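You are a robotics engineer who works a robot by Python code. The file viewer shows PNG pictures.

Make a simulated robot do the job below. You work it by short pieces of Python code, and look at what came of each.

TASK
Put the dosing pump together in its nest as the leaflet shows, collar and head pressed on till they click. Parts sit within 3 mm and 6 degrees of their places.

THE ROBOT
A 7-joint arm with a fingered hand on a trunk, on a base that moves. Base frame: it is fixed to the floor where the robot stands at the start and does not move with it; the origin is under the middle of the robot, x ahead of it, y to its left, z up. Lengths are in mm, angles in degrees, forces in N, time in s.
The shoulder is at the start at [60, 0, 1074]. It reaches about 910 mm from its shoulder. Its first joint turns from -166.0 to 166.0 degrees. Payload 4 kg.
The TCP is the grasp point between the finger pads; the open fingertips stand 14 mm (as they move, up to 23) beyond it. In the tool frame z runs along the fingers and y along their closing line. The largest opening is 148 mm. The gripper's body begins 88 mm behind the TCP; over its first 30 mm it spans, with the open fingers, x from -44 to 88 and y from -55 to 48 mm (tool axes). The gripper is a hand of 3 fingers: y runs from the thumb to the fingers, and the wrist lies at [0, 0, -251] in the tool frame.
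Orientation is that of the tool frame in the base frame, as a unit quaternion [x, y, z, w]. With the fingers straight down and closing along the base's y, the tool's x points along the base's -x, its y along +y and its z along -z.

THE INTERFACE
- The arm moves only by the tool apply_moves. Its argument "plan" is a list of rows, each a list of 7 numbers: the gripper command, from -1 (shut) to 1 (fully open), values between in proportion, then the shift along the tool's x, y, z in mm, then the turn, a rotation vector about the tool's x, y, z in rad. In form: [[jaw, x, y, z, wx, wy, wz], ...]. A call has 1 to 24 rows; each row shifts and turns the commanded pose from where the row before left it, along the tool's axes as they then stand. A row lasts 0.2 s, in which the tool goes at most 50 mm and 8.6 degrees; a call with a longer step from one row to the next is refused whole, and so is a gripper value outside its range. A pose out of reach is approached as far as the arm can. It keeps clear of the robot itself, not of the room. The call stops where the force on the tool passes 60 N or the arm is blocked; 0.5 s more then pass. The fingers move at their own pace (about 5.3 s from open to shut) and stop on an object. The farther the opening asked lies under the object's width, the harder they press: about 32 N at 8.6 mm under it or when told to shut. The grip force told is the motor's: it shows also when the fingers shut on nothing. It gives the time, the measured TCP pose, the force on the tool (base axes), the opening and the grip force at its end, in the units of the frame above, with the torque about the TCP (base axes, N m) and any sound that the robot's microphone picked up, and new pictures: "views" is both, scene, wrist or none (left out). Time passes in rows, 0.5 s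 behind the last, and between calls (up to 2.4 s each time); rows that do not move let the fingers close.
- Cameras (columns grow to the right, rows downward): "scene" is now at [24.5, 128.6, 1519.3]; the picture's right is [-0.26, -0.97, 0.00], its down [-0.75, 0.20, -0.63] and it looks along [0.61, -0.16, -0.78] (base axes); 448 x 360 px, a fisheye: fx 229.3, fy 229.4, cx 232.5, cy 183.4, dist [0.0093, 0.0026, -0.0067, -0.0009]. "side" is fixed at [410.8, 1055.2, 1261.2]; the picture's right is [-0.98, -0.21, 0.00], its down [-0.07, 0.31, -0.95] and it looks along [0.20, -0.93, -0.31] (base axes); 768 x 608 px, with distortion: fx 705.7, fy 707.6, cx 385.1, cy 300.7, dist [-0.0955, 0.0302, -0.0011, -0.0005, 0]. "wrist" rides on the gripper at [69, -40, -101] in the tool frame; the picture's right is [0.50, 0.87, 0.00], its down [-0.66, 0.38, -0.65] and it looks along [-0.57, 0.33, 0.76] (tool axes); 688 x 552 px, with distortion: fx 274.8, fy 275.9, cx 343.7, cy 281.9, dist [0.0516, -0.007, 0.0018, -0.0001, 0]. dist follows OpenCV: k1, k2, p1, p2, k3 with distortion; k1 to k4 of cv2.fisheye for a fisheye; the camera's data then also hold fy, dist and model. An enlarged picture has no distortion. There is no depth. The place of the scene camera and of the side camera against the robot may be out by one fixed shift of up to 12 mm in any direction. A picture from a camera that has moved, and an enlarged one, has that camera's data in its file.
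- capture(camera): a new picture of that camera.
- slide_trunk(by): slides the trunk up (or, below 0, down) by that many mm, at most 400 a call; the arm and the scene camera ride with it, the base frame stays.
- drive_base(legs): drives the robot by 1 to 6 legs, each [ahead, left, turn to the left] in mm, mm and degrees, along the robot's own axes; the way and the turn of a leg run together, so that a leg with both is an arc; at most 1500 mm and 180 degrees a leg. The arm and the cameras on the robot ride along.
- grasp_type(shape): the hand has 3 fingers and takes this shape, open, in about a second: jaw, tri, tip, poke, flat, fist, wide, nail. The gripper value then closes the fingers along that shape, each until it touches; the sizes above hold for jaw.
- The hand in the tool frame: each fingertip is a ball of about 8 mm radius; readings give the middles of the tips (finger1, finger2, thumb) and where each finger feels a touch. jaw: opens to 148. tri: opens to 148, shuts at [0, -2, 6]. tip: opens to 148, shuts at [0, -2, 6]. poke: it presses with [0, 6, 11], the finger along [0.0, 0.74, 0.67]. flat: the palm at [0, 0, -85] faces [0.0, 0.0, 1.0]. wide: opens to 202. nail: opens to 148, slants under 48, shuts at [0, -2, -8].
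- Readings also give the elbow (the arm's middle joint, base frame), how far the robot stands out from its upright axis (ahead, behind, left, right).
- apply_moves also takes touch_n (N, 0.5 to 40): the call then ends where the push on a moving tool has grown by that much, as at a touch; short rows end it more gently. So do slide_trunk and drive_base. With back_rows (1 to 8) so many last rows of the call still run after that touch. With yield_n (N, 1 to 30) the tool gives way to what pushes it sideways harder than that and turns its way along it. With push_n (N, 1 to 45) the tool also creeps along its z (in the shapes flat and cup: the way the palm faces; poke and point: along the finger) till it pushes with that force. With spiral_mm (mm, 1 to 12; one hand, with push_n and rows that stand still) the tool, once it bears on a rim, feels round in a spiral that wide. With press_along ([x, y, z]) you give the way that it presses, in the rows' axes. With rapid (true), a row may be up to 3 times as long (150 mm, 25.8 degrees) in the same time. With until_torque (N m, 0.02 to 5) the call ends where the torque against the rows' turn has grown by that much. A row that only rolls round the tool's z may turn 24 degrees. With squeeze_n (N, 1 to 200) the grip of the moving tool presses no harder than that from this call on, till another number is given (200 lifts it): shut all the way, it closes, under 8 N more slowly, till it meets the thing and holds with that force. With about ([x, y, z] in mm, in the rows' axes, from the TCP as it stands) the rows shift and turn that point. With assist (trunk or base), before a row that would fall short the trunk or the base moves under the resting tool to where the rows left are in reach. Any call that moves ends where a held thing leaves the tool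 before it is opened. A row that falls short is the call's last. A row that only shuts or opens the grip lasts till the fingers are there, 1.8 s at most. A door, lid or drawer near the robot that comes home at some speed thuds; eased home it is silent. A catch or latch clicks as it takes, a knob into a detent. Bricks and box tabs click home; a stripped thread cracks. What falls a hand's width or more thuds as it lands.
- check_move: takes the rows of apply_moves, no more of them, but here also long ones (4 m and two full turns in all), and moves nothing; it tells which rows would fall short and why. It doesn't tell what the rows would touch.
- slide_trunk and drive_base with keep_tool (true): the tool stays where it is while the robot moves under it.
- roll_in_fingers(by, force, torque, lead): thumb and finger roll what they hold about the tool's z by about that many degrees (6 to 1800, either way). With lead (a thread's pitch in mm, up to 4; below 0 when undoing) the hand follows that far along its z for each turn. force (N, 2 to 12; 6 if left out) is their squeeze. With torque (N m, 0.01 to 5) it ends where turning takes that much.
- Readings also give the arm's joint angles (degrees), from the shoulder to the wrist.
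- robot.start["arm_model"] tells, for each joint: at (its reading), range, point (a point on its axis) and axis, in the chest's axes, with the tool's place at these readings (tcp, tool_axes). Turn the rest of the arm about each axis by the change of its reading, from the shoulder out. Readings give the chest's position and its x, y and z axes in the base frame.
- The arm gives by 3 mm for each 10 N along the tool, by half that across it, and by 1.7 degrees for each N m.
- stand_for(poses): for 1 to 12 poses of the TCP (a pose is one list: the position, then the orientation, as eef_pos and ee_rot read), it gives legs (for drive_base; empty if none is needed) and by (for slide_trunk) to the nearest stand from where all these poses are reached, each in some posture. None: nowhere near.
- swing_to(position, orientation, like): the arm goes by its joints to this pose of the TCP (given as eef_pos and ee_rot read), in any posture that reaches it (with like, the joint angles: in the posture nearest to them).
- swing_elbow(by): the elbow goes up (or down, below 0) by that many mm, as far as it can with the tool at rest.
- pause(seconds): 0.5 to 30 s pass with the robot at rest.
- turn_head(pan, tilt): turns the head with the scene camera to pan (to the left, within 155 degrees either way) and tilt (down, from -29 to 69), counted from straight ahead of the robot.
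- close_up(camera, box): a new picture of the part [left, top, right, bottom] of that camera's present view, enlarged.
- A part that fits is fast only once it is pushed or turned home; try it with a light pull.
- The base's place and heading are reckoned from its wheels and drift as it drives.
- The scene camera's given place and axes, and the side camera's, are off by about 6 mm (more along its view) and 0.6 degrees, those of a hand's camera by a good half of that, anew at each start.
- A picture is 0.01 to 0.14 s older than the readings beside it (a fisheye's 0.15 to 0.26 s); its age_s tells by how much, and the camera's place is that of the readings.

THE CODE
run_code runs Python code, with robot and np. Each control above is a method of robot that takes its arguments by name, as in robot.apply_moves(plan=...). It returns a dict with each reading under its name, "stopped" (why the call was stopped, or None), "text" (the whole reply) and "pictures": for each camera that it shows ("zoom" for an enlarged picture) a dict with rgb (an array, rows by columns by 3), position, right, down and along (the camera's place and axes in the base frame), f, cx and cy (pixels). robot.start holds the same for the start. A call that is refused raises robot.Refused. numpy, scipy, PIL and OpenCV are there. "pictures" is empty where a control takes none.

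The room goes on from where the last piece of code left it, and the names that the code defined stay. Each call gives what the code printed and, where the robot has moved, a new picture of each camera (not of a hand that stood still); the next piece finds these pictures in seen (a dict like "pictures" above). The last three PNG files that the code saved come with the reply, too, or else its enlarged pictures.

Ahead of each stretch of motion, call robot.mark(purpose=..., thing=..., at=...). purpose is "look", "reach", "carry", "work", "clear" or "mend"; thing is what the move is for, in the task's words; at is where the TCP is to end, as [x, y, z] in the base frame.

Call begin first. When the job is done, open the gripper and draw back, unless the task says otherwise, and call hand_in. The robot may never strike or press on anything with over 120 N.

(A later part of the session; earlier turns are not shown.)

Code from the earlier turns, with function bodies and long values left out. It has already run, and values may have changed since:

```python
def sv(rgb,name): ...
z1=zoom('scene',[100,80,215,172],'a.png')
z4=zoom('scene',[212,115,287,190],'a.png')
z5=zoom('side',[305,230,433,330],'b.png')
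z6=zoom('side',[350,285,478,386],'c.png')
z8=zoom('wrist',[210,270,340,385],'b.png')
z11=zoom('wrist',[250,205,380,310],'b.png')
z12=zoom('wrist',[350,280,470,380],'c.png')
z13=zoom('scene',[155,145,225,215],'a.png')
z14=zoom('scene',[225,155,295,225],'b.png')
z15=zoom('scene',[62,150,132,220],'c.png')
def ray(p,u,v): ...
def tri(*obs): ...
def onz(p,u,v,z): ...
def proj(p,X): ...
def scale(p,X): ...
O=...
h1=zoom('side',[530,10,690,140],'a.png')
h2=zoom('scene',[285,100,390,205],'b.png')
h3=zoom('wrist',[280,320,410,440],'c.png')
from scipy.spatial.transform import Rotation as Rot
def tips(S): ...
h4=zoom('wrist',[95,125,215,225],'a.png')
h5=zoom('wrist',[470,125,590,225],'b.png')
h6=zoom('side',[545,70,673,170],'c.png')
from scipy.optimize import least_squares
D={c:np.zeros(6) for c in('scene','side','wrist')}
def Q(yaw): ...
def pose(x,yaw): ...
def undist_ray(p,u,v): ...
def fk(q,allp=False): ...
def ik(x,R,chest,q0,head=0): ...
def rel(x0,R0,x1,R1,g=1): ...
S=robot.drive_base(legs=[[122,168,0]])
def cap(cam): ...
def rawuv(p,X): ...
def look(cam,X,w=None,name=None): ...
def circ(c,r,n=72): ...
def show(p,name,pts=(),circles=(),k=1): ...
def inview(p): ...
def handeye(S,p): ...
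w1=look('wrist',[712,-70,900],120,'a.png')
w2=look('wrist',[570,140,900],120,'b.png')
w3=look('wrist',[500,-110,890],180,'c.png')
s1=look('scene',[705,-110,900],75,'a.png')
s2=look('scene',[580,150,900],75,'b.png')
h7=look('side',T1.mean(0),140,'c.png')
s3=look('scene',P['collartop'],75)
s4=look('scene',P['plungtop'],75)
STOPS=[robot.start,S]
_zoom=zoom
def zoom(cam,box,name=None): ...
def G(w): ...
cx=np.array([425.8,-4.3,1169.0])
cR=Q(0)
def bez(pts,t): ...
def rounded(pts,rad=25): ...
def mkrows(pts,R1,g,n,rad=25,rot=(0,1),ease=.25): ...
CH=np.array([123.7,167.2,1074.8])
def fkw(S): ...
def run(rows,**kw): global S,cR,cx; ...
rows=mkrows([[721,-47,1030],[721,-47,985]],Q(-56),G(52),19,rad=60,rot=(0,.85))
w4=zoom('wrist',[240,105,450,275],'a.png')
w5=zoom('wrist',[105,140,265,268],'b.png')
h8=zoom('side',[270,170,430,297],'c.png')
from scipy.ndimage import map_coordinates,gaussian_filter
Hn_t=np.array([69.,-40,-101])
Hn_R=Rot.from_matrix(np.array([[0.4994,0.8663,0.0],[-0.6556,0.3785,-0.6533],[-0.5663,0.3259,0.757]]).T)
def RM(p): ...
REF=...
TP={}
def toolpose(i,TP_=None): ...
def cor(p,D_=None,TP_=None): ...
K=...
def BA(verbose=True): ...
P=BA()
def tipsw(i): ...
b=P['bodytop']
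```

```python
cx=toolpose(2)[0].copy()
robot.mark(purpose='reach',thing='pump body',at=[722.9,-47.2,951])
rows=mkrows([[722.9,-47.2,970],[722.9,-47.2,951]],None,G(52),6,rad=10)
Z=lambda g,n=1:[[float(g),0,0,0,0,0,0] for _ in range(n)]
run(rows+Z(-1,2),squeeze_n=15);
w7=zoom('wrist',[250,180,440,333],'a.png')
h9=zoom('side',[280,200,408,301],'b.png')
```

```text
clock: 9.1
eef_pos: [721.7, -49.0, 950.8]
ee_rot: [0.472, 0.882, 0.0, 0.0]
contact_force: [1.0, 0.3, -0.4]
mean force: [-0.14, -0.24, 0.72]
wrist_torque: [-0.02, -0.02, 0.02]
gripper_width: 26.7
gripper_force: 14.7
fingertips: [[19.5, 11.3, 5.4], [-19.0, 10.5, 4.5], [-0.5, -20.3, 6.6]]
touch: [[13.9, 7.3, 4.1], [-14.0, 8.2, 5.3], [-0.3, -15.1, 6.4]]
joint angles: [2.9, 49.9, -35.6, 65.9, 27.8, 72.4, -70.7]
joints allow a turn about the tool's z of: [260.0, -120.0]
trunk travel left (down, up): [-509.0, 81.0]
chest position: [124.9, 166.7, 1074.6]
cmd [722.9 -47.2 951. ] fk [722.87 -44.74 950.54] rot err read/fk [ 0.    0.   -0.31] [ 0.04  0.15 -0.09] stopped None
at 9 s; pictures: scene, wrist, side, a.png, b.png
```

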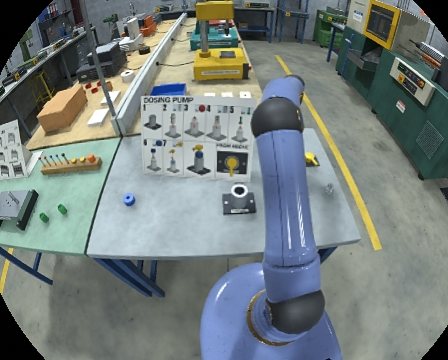

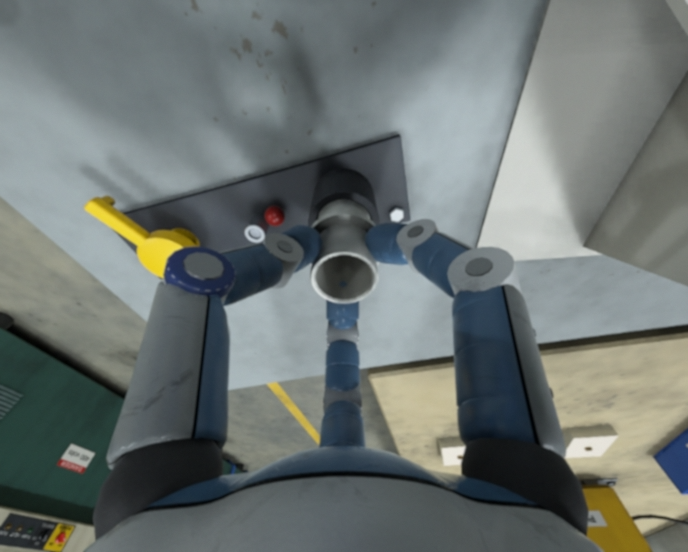

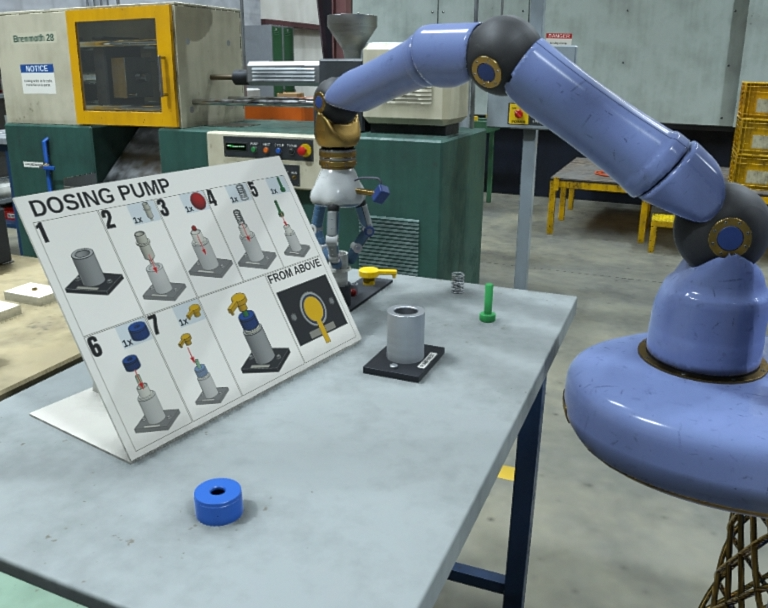

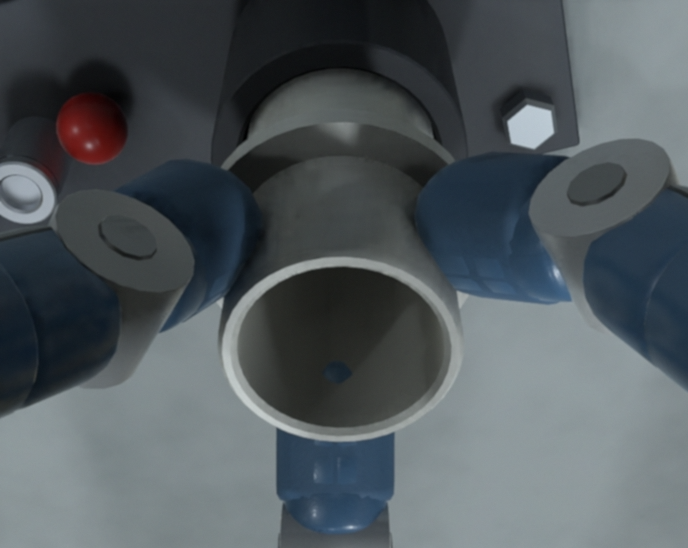

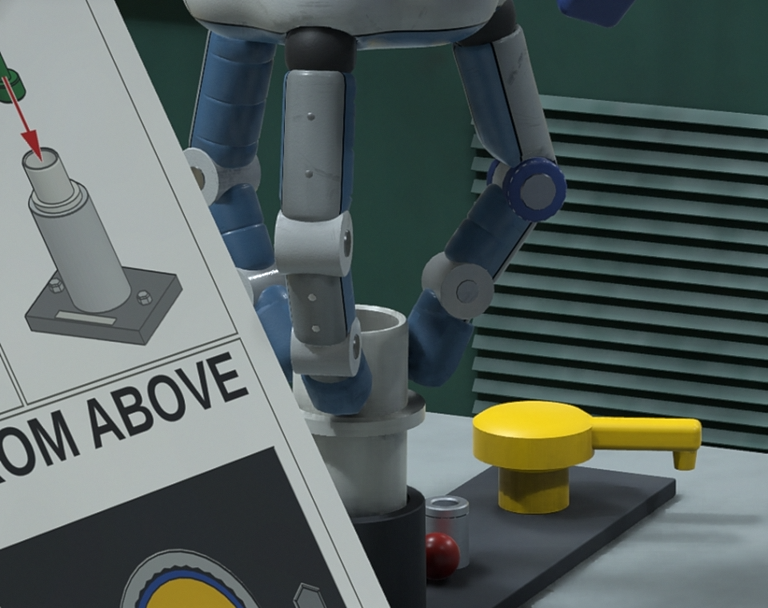

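```python
w8=zoom('wrist',[215,165,330,257]);w9=zoom('wrist',[70,170,220,290]);w10=zoom('wrist',[230,115,420,268])
robot.mark(purpose='carry',thing='pump body',at=[570.2,158.3,961])
rows=mkrows([[722.9,-47.2,1040],[635,45,1040],[570.2,158.3,1038]],None,-1,19,rad=[45,100],ease=.3)
run(rows);
h10=look('side',[570,158,995],170,'a.png')
s5=look('scene',[570,158,985],75,'b.png')
w11=zoom('wrist',[240,115,450,315],'c.png')
```

```text
clock: 13.3
eef_pos: [570.6, 158.1, 1038.9]
ee_rot: [0.472, 0.882, 0.0, 0.0]
contact_force: [-0.9, 0.4, 0.6]
wrist_torque: [-0.01, 0.04, -0.02]
gripper_width: 26.7
gripper_force: 15.3
fingertips: [[18.5, 10.0, 4.8], [-19.0, 10.5, 4.5], [-0.5, -20.3, 6.6]]
touch: [[14.4, 7.9, 5.4], [-13.5, 8.2, 6.3], [0.3, -14.6, 5.9]]
joint angles: [-34.8, 10.0, -39.6, 109.0, 7.1, 63.5, -41.5]
joints allow a turn about the tool's z of: [270.0, -130.0]
trunk travel left (down, up): [-509.0, 81.0]
chest position: [123.0, 165.9, 1074.2]
cmd [ 570.2  158.3 1038. ] fk [ 570.92  161.5  1038.68] rot err read/fk [ 0.    0.   -0.31] [ 0.    0.06 -0.06] stopped None
at 13 s; pictures: scene, wrist, side, a.png, b.png, c.png
```

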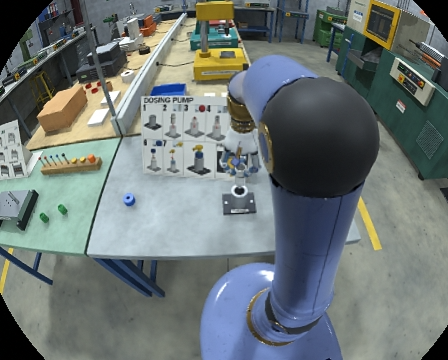

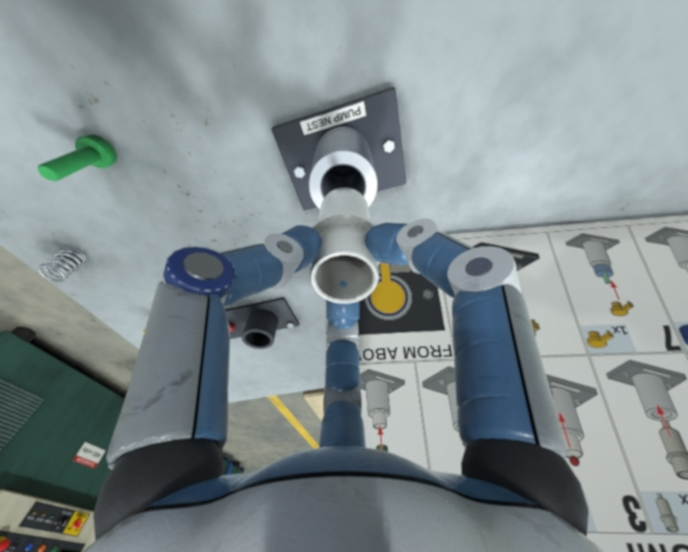

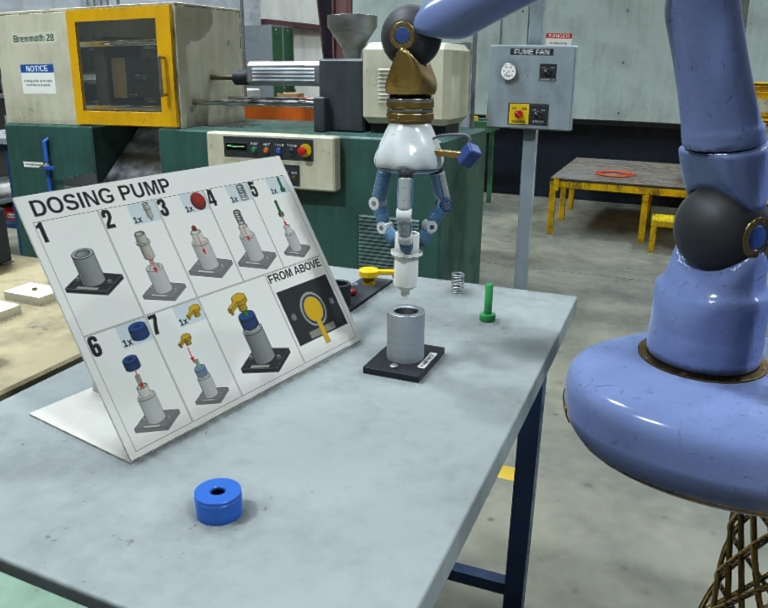

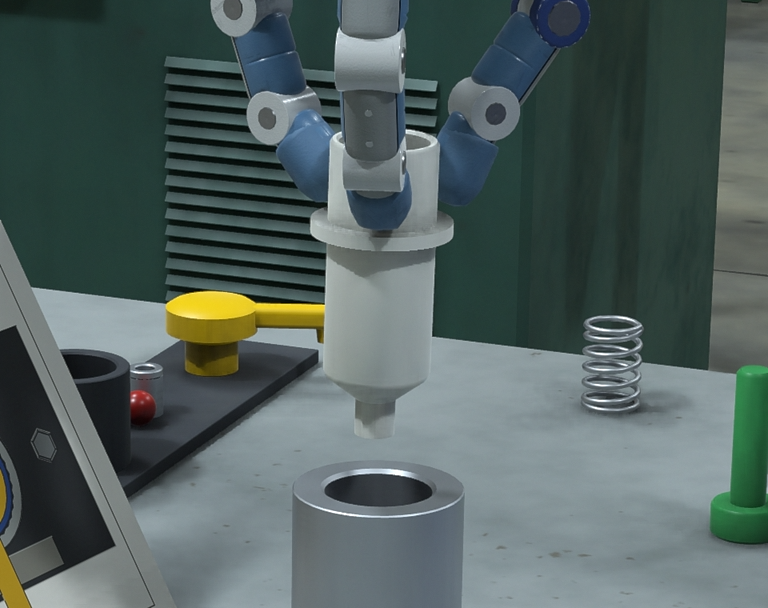

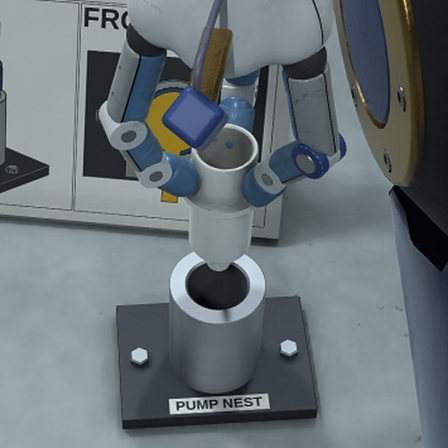

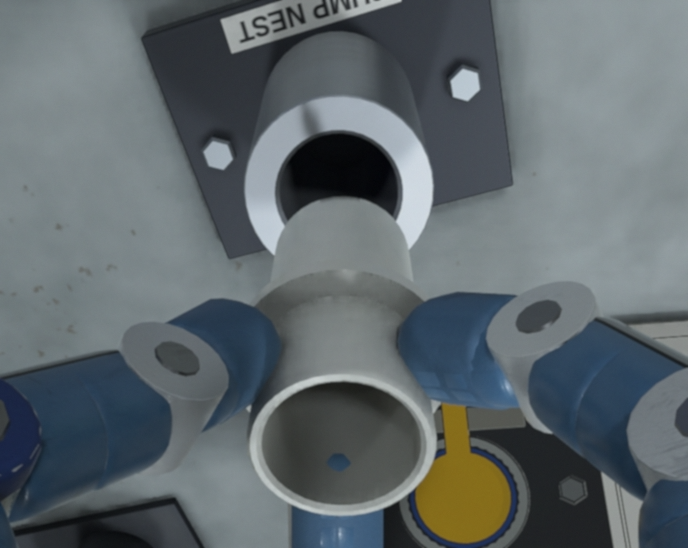

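```python
def samp(p,X):
    uv=proj(cor(p),X);im=np.asarray(p['rgb'],float)
    return np.stack([map_coordinates(im[...,k],[uv[...,1],uv[...,0]],order=1,mode='nearest') for k in range(3)],-1)
from scipy.ndimage import gaussian_filter1d
def edges(p,c,r,z0,z1,win=2.5):
    q=cor(p);d=np.array(c[:2])-q['position'][:2];d/=np.linalg.norm(d);l=np.array([d[1],-d[0],0])
    zs=np.linspace(z0,z1,15);t=np.arange(-win,win,.04);out=[]
    for sg in(-1,1):
        X=np.array([c[0],c[1],0])+(sg*r+t)[None,:,None]*l+zs[:,None,None]*np.array([0,0,1.])
        g=np.linalg.norm(gaussian_filter1d(samp(p,X),6,axis=1,order=1),axis=2);g=np.sqrt(g).mean(0)
        out.append(sg*r+t[np.argmax(g)])
    return l[:2],(out[0]+out[1])/2,out[1]-out[0]
def axis_at(ps,c,r,z0,z1,win=2.5):
    E=[edges(p,c,r,z0,z1,win) for p in ps]
    x=np.linalg.lstsq(np.array([e[0] for e in E]),np.array([e[1] for e in E]),rcond=None)[0]
    print(f'z {z0:.0f}-{z1:.0f}',np.array(c[:2])+x,'off',np.array([e[1] for e in E]),'dia',np.array([e[2] for e in E]))
    return np.array(c[:2])+x
N=P['nesttop']
h11=look('side',[570,158,975],128)
for a in[(26,880,895),(26,915,933),(16,978,988),(16,992,1002),(16,1003,1010),(16,1036,1041)]: axis_at([h11,s5],N,*a)
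def fitcirc(p,c,r,win=1.5,arc=None,fixr=False,sign=0,nrm=None):
    c=np.array(c,float)
    for it in range(3):
        a=np.radians(np.linspace(*(arc or (0,357)),120));e=np.c_[np.cos(a),np.sin(a),0*a];t=np.arange(-win,win,.04)
        I=gaussian_filter1d(samp(p,c+(r+t)[None,:,None]*e[:,None,:]),4,axis=1,order=1)
        g=np.linalg.norm(I,axis=2) if not sign else sign*I.sum(2)
        pts=c+(r+t[g.argmax(1)])[:,None]*e
        s=least_squares(lambda x:np.linalg.norm(pts[:,:2]-x[:2],axis=1)-(r if fixr else x[2]),[c[0],c[1],r],loss='cauchy',f_scale=.12)
        c[:2]=s.x[:2];r=r if fixr else s.x[2];win=max(.6,win*.6)
    return c,r,float(np.median(abs(s.fun))),proj(cor(p),c)
for p in(z6,z13,z12,w2,s2,s5,h11,w11): print(p['cam'],fitcirc(p,N,26,2.5,sign=-1 if p['cam']!='side' else 0))
```

```text
z 880-895 [570.11 157.94] off [0.12 0.32] dia [51.72 51.88]
z 915-933 [570.29 158.45] off [-0.14 -0.22] dia [51.44 50.88]
z 978-988 [571.46 157.44] off [-1.12  0.38] dia [31.96 31.84]
z 992-1002 [571.33 156.89] off [-0.9   0.94] dia [31.84 31.2 ]
z 1003-1010 [570.74 159.48] off [-0.76 -1.34] dia [31.88 30.72]
z 1036-1041 [570.61 156.6 ] off [-0.14  1.44] dia [31.84 33.24]
side (array([570.37, 158.02, 937.95]), np.float64(25.94966053926214), 0.1398845645783613, array([334.45, 153.07]))
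scene (array([570.89, 158.77, 937.95]), np.float64(25.450135849952208), 0.10192587852212931, array([187.55, 175.27]))
wrist (array([571.06, 158.84, 937.95]), np.float64(25.525049529719382), 0.10333015373528909, array([374.82, 393.14]))
wrist (array([570.71, 158.46, 937.95]), np.float64(25.450218180443365), 0.022934608846240323, array([420.78, 375.6 ]))
scene (array([570.67, 158.33, 937.95]), np.float64(25.443468856018786), 0.061893808031667774, array([209.75, 198.19]))
scene (array([569.85, 157.97, 937.95]), np.float64(25.47121867361572), 0.1504803121842624, array([217.12, 283.84]))
side (array([570.35, 158.03, 937.95]), np.float64(25.93832966142523), 0.09571603318756772, array([376.75, 460.92]))
wrist (array([572.01, 158.4 , 937.95]), np.float64(25.6344582370337), 0.05109673331766729, array([338.44, 195.74]))
at 13 s; pictures: 093_zoom.png
```

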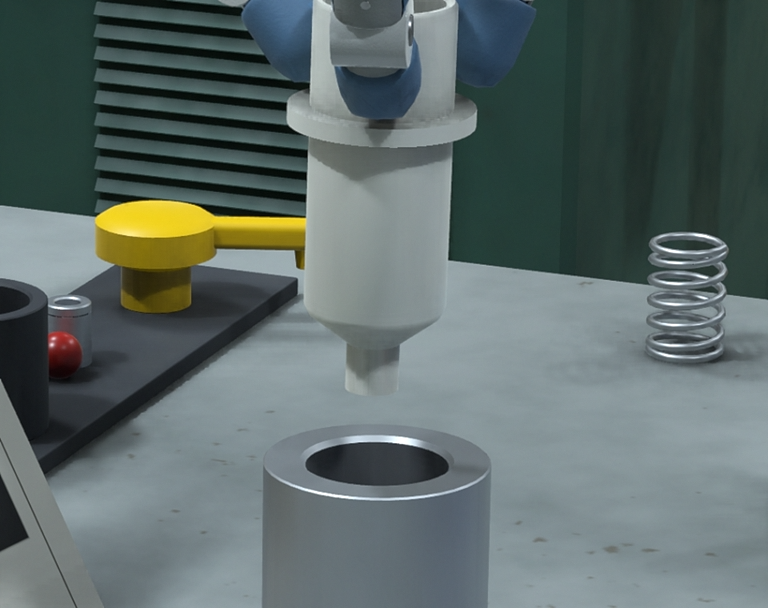

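```python
R1=Rot.from_rotvec(np.array([-.6,.85,0])/55)*cR
t=cx+[-.35,1.4,0]
rows=mkrows([t-[0,0,22],t-[0,0,79.5]],R1,-1,17,rad=8,rot=(0,.28),ease=.1)
run(rows,touch_n=6);
h12=look('side',[570,158,950],128,'a.png')
s6=look('scene',[570,158,950],75,'b.png')
```

```text
clock: 15.8
eef_pos: [572.6, 159.7, 1001.9]
ee_rot: [0.471, 0.882, -0.005, -0.004]
contact_force: [-0.2, -0.7, 2.1]
wrist_torque: [0.03, -0.01, 0.04]
gripper_width: 27.7
gripper_force: 14.8
fingertips: [[18.2, 12.4, 6.0], [-18.8, 9.2, 5.1], [-0.5, -20.3, 6.6]]
touch: [[14.6, 8.5, 4.3], [-15.5, 7.4, 5.2], [1.9, -15.0, 5.2]]
joint angles: [-35.6, 14.1, -41.3, 111.8, 10.4, 58.6, -44.3]
joints allow a turn about the tool's z of: [270.0, -130.0]
trunk travel left (down, up): [-510.0, 80.0]
chest position: [122.9, 165.9, 1073.8]
stopped in row 10: the force on the tool changed by as much as was asked; the commanded pose now lies on the row's line, as far along as the tool got
cmd [569.85 159.7  958.5 ] fk [ 572.51  161.8  1004.03] rot err read/fk [ 0.33 -0.21 -0.21] [ 0.29 -0.2  -0.1 ] stopped stopped in row 10: the force on the tool changed by as much as was asked; the commanded pose now lies on the row's line, as far along as the tool got
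at 16 s; pictures: scene, wrist, side, a.png, b.png
```

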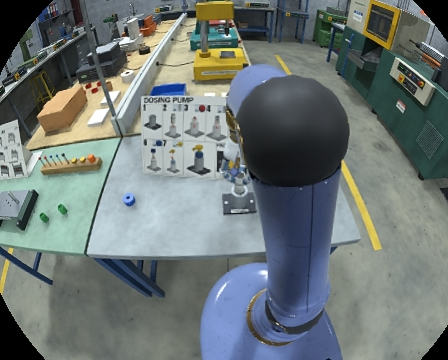

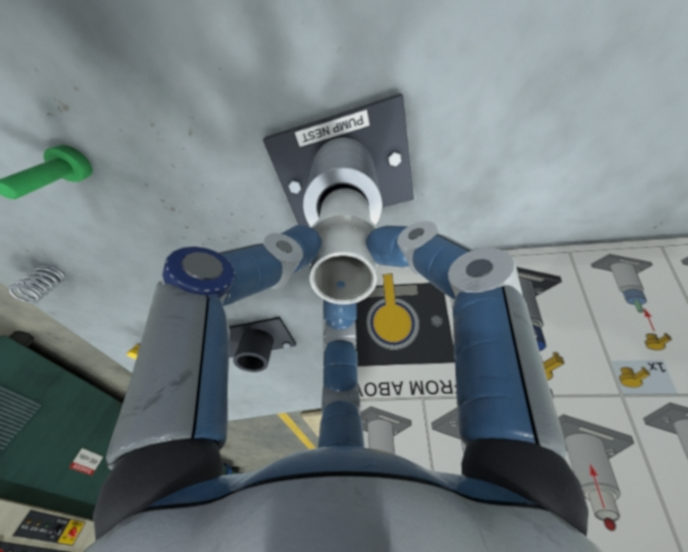

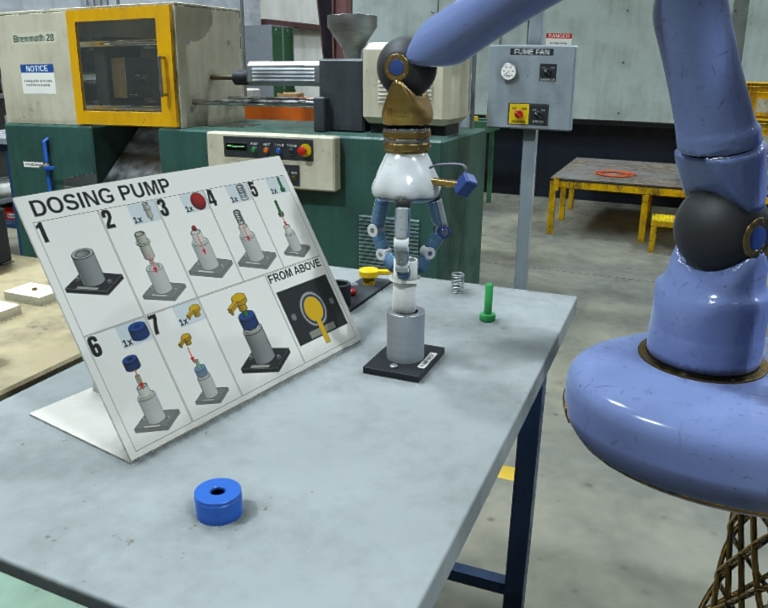

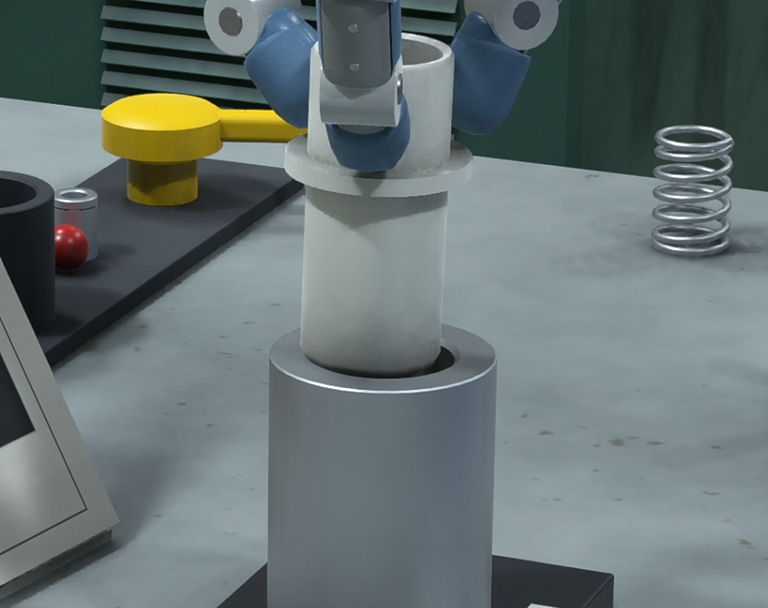

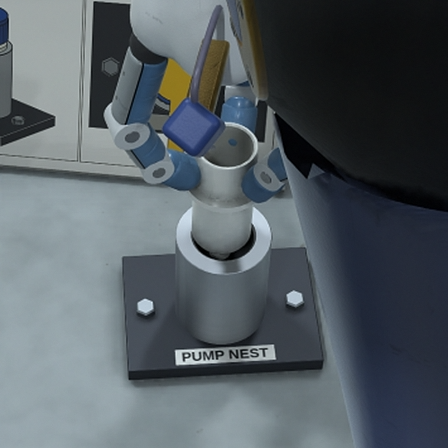

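```python
for a in[(26,880,895),(16,945,955),(16,957,967),(16,967,975)]: axis_at([h12,s6],N+([2,0,0] if a[0]==16 else 0),*a)
print(edges(h12,N+[2,0,0],16,990,1004))
for s in STOPS[1:]: print(np.array(s['eef_pos']),fkw(s)[0],s.get('cmd'),s['joint angles'],s['chest position'],s['chest axes'],s['trunk travel left (down, up)'])
print(robot.check_move(plan=Z(-1))['text']);print(tips(S))
print(robot.check_move(plan=Z(-1)).keys())
```

```text
z 880-895 [570.42 157.78] off [-0.16  0.38] dia [51.48 51.76]
z 945-955 [573.39 158.28] off [-1.2 -0.4] dia [31.24 31.64]
z 957-967 [572.69 158.59] off [-0.56 -0.48] dia [31.88 31.56]
z 967-975 [572.3  159.75] off [-0.38 -1.46] dia [31.84 30.8 ]
(array([-0.98, -0.17]), np.float64(0.240000000000002), np.float64(31.799999999999997))
[ 425.3   -5.1 1168.9] [ 426.16   -4.05 1170.64] None [-9.6, -14.4, -35.8, 105.9, -8.4, 85.9, -114.7] [123.7, 167.2, 1074.8] [[1.0, -0.003, -0.0003], [0.003, 1.0, -0.0004], [0.0003, 0.0004, 1.0]] [-509.0, 81.0]
[722.3 -49.7 984.8] [723.85 -45.86 985.89] [721. -47. 985.] [3.2, 48.5, -36.8, 62.1, 27.4, 77.4, -70.0] [124.8, 166.7, 1074.6] [[1.0, -0.003, -0.0001], [0.003, 1.0, 0.0], [0.0001, 0.0, 1.0]] [-509.0, 81.0]
[721.7 -49.  950.8] [722.87 -44.74 950.54] [722.9 -47.2 951. ] [2.9, 49.9, -35.6, 65.9, 27.8, 72.4, -70.7] [124.9, 166.7, 1074.6] [[1.0, -0.003, -0.0001], [0.003, 1.0, 0.0], [0.0001, 0.0, 1.0]] [-509.0, 81.0]
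[ 570.6  158.1 1038.9] [ 570.92  161.5  1038.68] [ 570.2  158.3 1038. ] [-34.8, 10.0, -39.6, 109.0, 7.1, 63.5, -41.5] [123.0, 165.9, 1074.2] [[1.0, -0.003, -0.0001], [0.003, 1.0, -0.0001], [0.0001, 0.0001, 1.0]] [-509.0, 81.0]
[ 572.6  159.7 1001.9] [ 572.51  161.8  1004.03] [569.85 159.7  958.5 ] [-35.6, 14.1, -41.3, 111.8, 10.4, 58.6, -44.3] [122.9, 165.9, 1073.8] [[1.0, -0.0029, 0.0], [0.0029, 1.0, -0.0001], [0.0, 0.0001, 1.0]] [-510.0, 80.0]
every row is in reach
fingertips at the last pose, as now bent (base frame): [[571.0, 181.0, 998.0], [589.0, 149.0, 998.0], [554.0, 148.0, 997.0]]
[[572.71 181.69 995.79]
 [590.64 149.17 996.64]
 [555.93 147.96 995.55]]
dict_keys(['stopped', 'text', 'every row is in reach', 'fingertips at the last pose, as now bent (base frame)', 'pictures'])
at 16 s; pictures: scene, wrist, side
```

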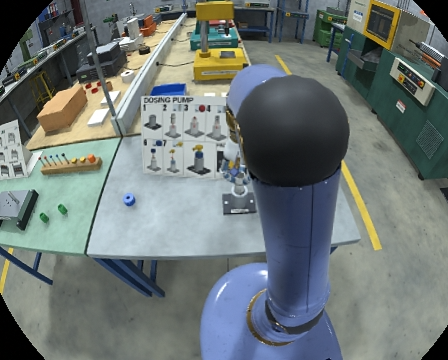

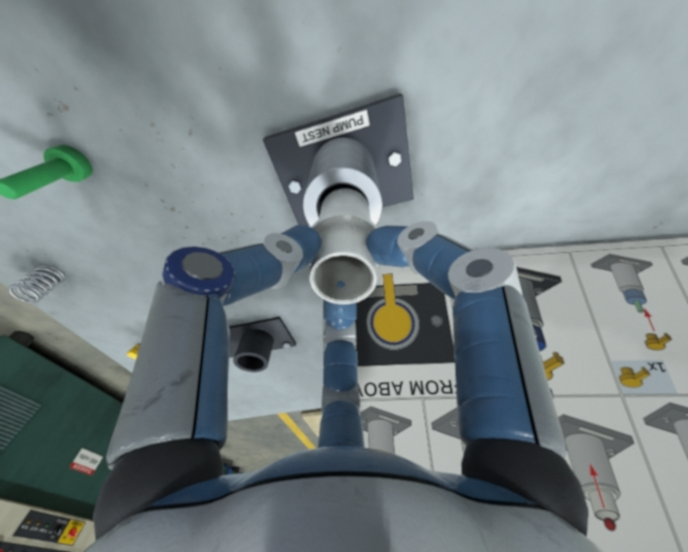

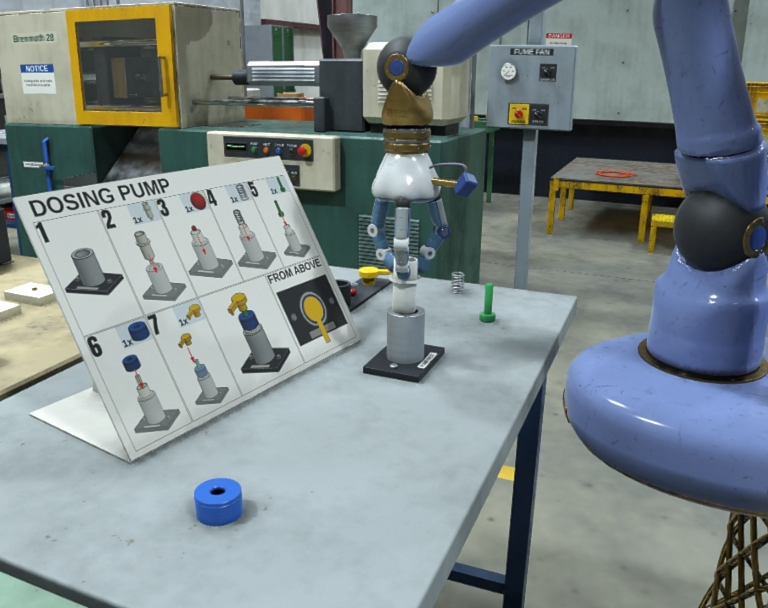

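```python
KEY='fingertips at the last pose, as now bent (base frame)'
def getcmd(n=10):
    rng=np.random.default_rng(1);A=[];B=[];ft=np.array(S['fingertips'])
    for i in range(n):
        d=rng.uniform(-250,250,3)*(i>=n//3)+rng.uniform(-1,1,3)
        r=robot.check_move(plan=[[0]+d.tolist()+[0,0,0]]);A+=list(ft+d);B+=list(r[KEY])
    A=np.array(A);B=np.array(B);R,e=Rot.align_vectors(B-B.mean(0),A-A.mean(0))
    return B.mean(0)-R.apply(A.mean(0)),R,e/np.sqrt(A.size)
x,R,e=getcmd(18);print(x,np.degrees((R*Q(-56).inv()).as_rotvec()),e)
assert e<.5
cx,cR=x,R
t=cx+[-2.4,0,0]
rows=mkrows([t+[0,0,.3]],None,-1,1,ease=0)
run_rows=rows+[[-1]+cR.inv().apply([0,0,-d]).tolist()+[0,0,0] for d in[2,3,4,5,5,5,5,5,4,3,2,2]]
run(run_rows,touch_n=8);
h12=look('side',[570,158,950],128,'a.png')
s6=look('scene',[570,158,950],75,'b.png')
```

```text
[ 570.56  159.64 1003.67] [-0.59  0.88 -0.18] 0.44770018046813814
clock: 18.7
eef_pos: [568.9, 160.4, 959.9]
ee_rot: [0.472, 0.882, -0.009, -0.002]
contact_force: [4.2, -2.3, 3.8]
wrist_torque: [0.0, -0.07, 0.0]
gripper_width: 28.2
gripper_force: 14.5
fingertips: [[18.0, 10.8, 4.1], [-20.0, 10.9, 5.1], [0.7, -18.9, 5.9]]
touch: [[14.0, 8.3, 4.6], [-14.7, 8.5, 4.7], [-1.6, -15.2, 4.7]]
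joint angles: [-33.8, 17.7, -39.3, 116.2, 13.2, 51.3, -46.5]
joints allow a turn about the tool's z of: [260.0, -140.0]
trunk travel left (down, up): [-510.0, 80.0]
chest position: [123.2, 165.8, 1073.9]
cmd [568.16 159.64 958.97] fk [568.84 162.17 960.5 ] rot err read/fk [-0.21 -0.19 -0.12] [-0.2  -0.21  0.08] stopped None
at 19 s; pictures: scene, wrist, side, a.png, b.png
```

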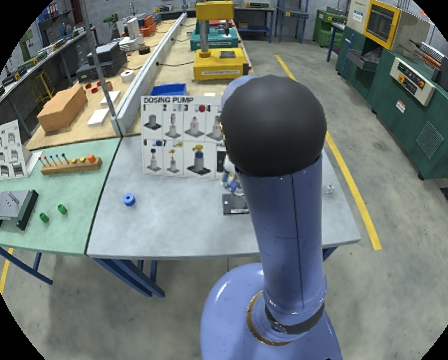

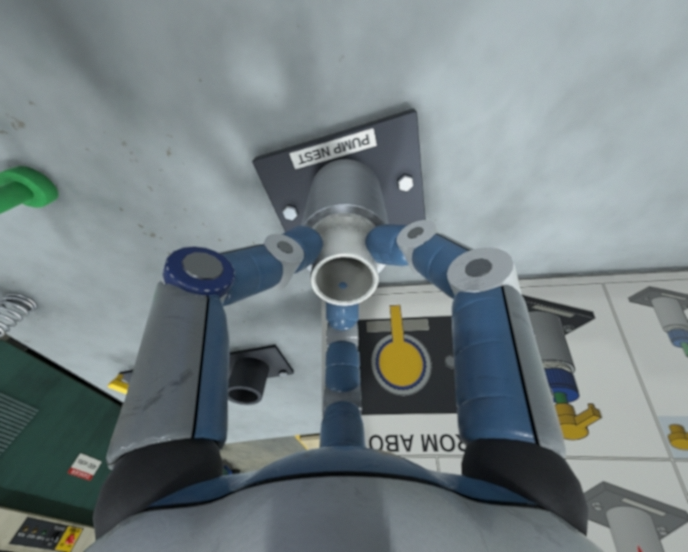

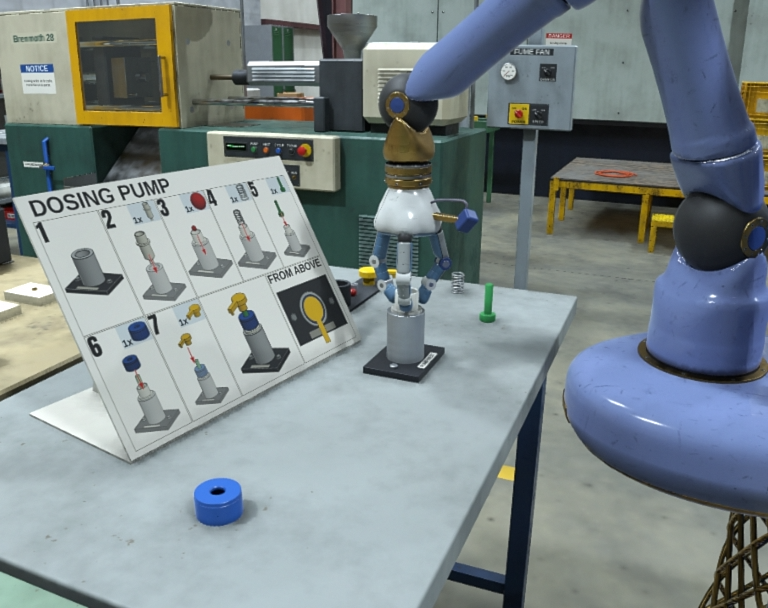

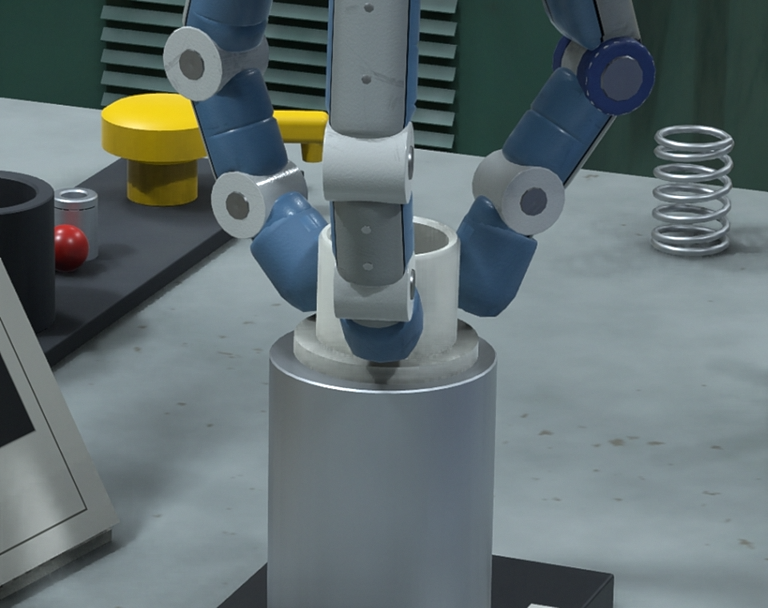

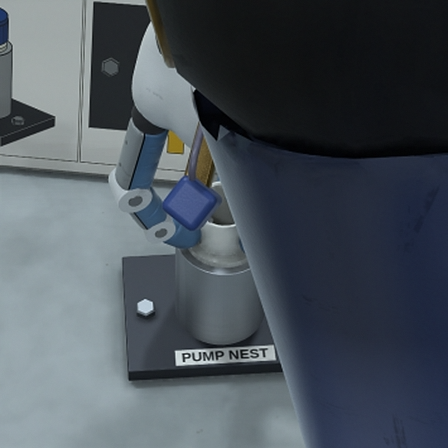

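```python
w12=zoom('wrist',[240,100,450,315])
def fprof(p,ang,uv,off):
    x,R=toolpose(p['stop']);e=R.apply([np.cos(np.radians(ang)),np.sin(np.radians(ang)),0]);zt=R.apply([0,0,1]);n=np.cross(zt,e)
    q=cor(p)
    if n@(q['position']-x)<0:n=-n
    o,d=ray(q,*uv);X=o+d*((x+n*off-o)@n)/(d@n);return np.array([(X-x)@e,(X-x)@zt])
print('27: distal',fprof(h12,-90,(533,202),9.5),fprof(h12,150,(238,206),9.5),'mid',fprof(h12,-90,(622,77),10.5),fprof(h12,150,(193,64),10.5))
print('50: distal',fprof(h8,-90,(453,272),9.5),fprof(h8,150,(212,272),9.5),'mid',fprof(h8,-90,(502,183),10.5),fprof(h8,150,(188,177),10.5))
print('148: distal',fprof(h7,30,(640,246),9.5),fprof(h7,150,(135,235),9.5),'mid',fprof(h7,30,(608,113),10.5),fprof(h7,150,(183,106),10.5))
sv(w8['rgb'],'a.png');sv(w10['rgb'],'b.png');sv(w9['rgb'],'c.png');print(inview(w8),inview(w10),inview(w9))
```

```text
27: distal [ 30.87 -13.68] [35.47 -9.43] mid [ 51.86 -40.55] [ 47.26 -41.01]
50: distal [ 41.57 -14.06] [ 46.22 -10.42] mid [ 59.2  -43.96] [ 55.54 -42.81]
148: distal [ 78.25 -15.42] [ 77.88 -15.27] mid [ 66.8  -47.04] [ 66.73 -47.06]
{'ball': [361.0, 283.0], 'post': [240.0, 389.0]} {'ball': [164.0, 347.0], 'post': [91.0, 412.0], 'trayFL': [624.0, 61.0], 'trayboltL': [611.0, 345.0], 'trayBL': [660.0, 363.0]} {'headtop': [437.0, 404.0], 'trayboltR': [401.0, 456.0], 'trayFR': [161.0, 216.0], 'spouttip': [184.0, 128.0]}
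at 19 s; pictures: a.png, b.png, c.png
```

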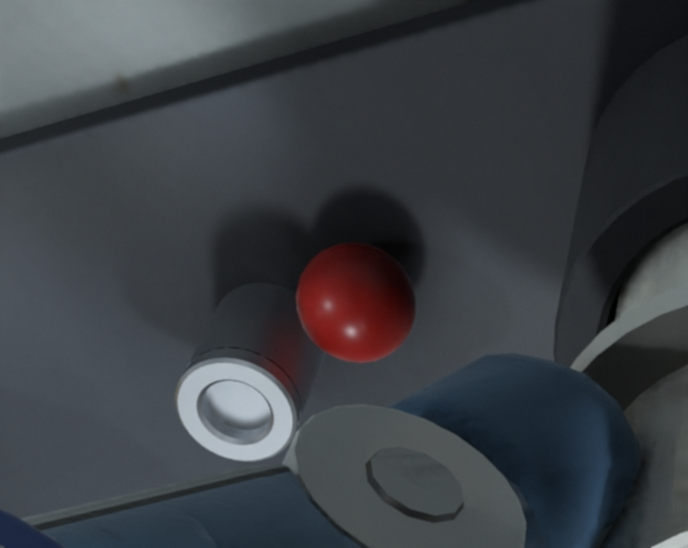

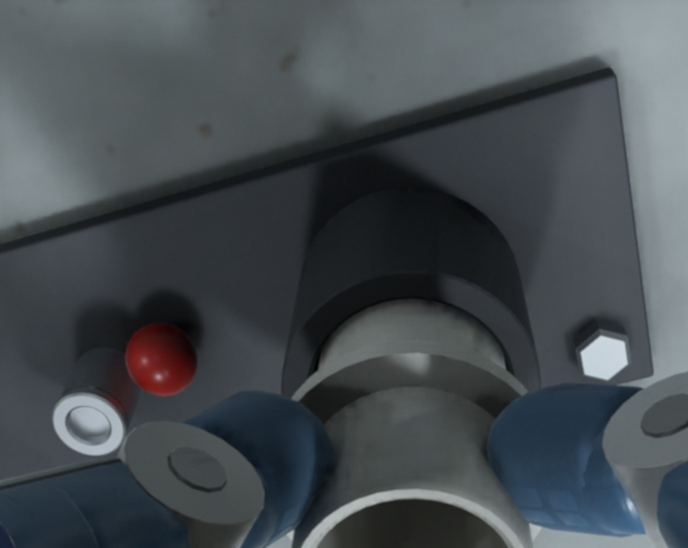

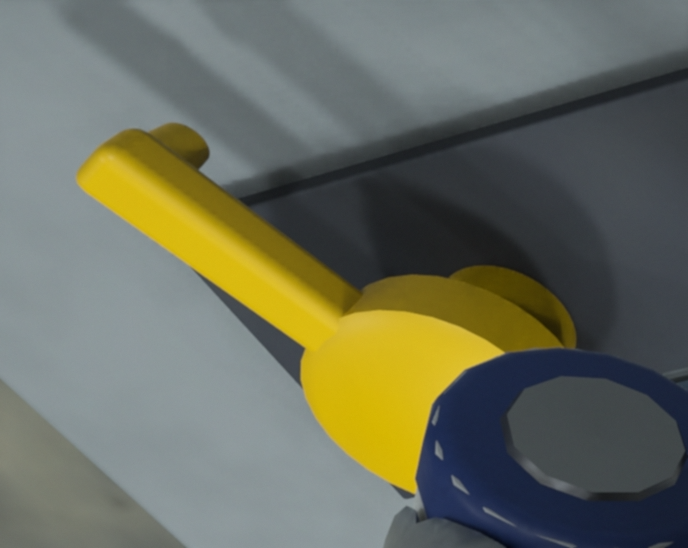

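```python
O['ball']+=[(w8,356,302)];O['post']+=[(w8,236.5,411)]
O['trayFL']+=[(w10,617,76)];O['trayBL']+=[(w10,652,376)];O['trayboltL']+=[(w10,603.5,356)]
O['nestFR']+=[(w11,142,38)];O['nestBR']+=[(w11,229,259)];O['boltR']+=[(w11,217.5,155)];O['boltL']+=[(w11,465,85)]
O['nesttop']=[(z6,334.45,153.07),(z13,187.55,175.27),(z12,374.82,393.14),(w2,420.78,375.6),(s2,209.75,198.19),(w11,338.44,195.74)]
O['bodytop']=[(p,*fitcirc(p,P['bodytop'],15.5,1.2,sign=-1)[3]) for p,_,_ in O['bodytop']]
K+=[(w11,342.5,446.5,np.array([0,0,-5.3]),1.0)]
P=BA()
def ballfit(p,X,win=3):
    q=cor(p);d=X-q['position'];L=np.linalg.norm(d);d/=L;a=np.cross(d,[0,0,1]);a/=np.linalg.norm(a);b=np.cross(d,a)
    th=np.linspace(0,2*np.pi,90,endpoint=False);e=np.c_[np.cos(th),np.sin(th)];t=np.arange(7-win,7+win,.04)
    I=samp(p,X+t[None,:,None]*(e@np.array([a,b]))[:,None,:]);f=I[...,0]-I[...,1]
    g=-gaussian_filter1d(f,4,axis=1,order=1);pts=e*t[g.argmax(1)][:,None];w=g.max(1)>.3*np.median(g.max(1));pts=pts[w]
    s=least_squares(lambda x:np.linalg.norm(pts-x[:2],axis=1)-x[2],[0,0,7],loss='cauchy',f_scale=.1)
    c=X+s.x[0]*a+s.x[1]*b;return c,s.x[2],proj(q,c)
for p in(w8,w4,w1,z5): print(ballfit(p,P['ball']))
b=P['bodytop'];po=P['post'];hd=P['headtop']
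def at(c,z): return np.array([c[0],c[1],z],float)
h13=look('side',[705,-110,885],128)
C=[(at(b,905),22),(at(b,866),22),(at(po,866),7),(at(hd,866),11),(at(hd,892.5),19),(at(hd,882),19)]
show(h13,'a.png',[P['ball']],C,2);show(w10,'b.png',[P['ball']],C,2);show(w9,'c.png',[P['spouttip']],C,2)
```

```text
{'scene': array([ 0.39,  4.61, 15.65,  0.33,  0.08, -0.33]), 'side': array([-3.68,  5.13, 13.52, -0.27,  0.33, -0.22]), 'wrist': array([ 0.2 , -0.12, -3.03, -0.12,  0.33,  0.01]), 'scene0': array([-1.25,  4.87, 16.  ,  0.35,  0.05, -0.29])} 61.52964109537168
{0: (array([ 303.58, -169.98, 1167.96]), array([ 1.38, -0.18, -0.14,  0.07,  0.02,  0.17])), 1: (array([ 426.78,   -4.8 , 1168.21]), array([ 1.48,  0.3 , -0.69, -0.01, -0.03, -0.03])), 2: (array([721.94, -48.81, 985.2 ]), array([-0.36,  0.89,  0.4 ,  0.01, -0.02, -0.02])), 3: (array([721.19, -47.44, 950.85]), array([-0.51,  1.56,  0.05,  0.03,  0.01, -0.  ])), 4: (array([ 570.3 ,  157.89, 1038.82]), array([-0.3 , -0.21, -0.08, -0.11,  0.02,  0.02]))}
bodytop [724.34 -47.78 956.01] res [0.21 0.13 0.16 0.19 0.25 0.13]
ball [710.68 -95.87 873.96] res [0.29 0.11 0.33 0.13 0.16 0.11 0.08]
post [ 711.87 -111.24  885.18] res [0.2  0.23 0.24 0.26 0.29 0.36 0.27]
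headtop [ 699.95 -174.11  894.44] res [0.38 0.4  0.69]
springtop [ 535.89 -180.51  895.02] res [0.45 0.22 0.16 0.32]
plungtop [471.83 -41.53 921.74] res [0.56 0.2  0.28 0.46]
nesttop [571.61 158.03 937.89] res [0.08 0.28 0.11 0.07 0.12 0.23]
nestFL [542.95 218.27 869.99] res [0.33 0.15 0.27 0.08 0.03]
nestFR [522.5  111.92 870.1 ] res [0.97 0.1  0.43 0.24 0.11 0.35]
collartop [677.34 536.99 884.1 ] res [0.1 0.1]
boltL [579.6  199.75 875.09] res [0.11 0.1  0.24 0.06]
boltR [563.41 115.8  875.35] res [0.12 0.19 0.25 0.25 0.28]
trayboltR [ 712.69 -212.56  871.18] res [0.01 0.01]
trayFR [ 662.45 -212.6   865.66] res [0.55 0.52 0.04 0.14 0.15]
trayFL [704.34   1.47 865.04] res [0.32 0.34 0.39 0.33 0.12 0.21]
leafFR [648.57  94.49 866.04] res [0.25 0.48 0.31 0.31 0.65]
spouttip [ 653.92 -182.24  879.29] res [0.69 0.3  0.97]
trayboltL [750.67 -17.49 870.53] res [0.27 0.33 0.12 0.31 0.13]
trayBL [762.36  -9.78 865.23] res [0.15 0.36 0.43 0.39 0.35]
nestBR [599.66  96.81 870.75] res [0.36 0.56 0.41 0.37 0.31]
(array([710.71, -95.8 , 873.94]), np.float64(6.9110237816723314), array([356.35, 302.35]))
(array([710.62, -95.76, 873.9 ]), np.float64(6.862656172995527), array([143.32, 284.5 ]))
(array([710.75, -96.08, 874.05]), np.float64(6.783910375669618), array([293.83, 178.08]))
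(array([710.99, -95.73, 873.79]), np.float64(6.792629428730336), array([285.82, 378.38]))
at 19 s; pictures: a.png, b.png, c.png
```

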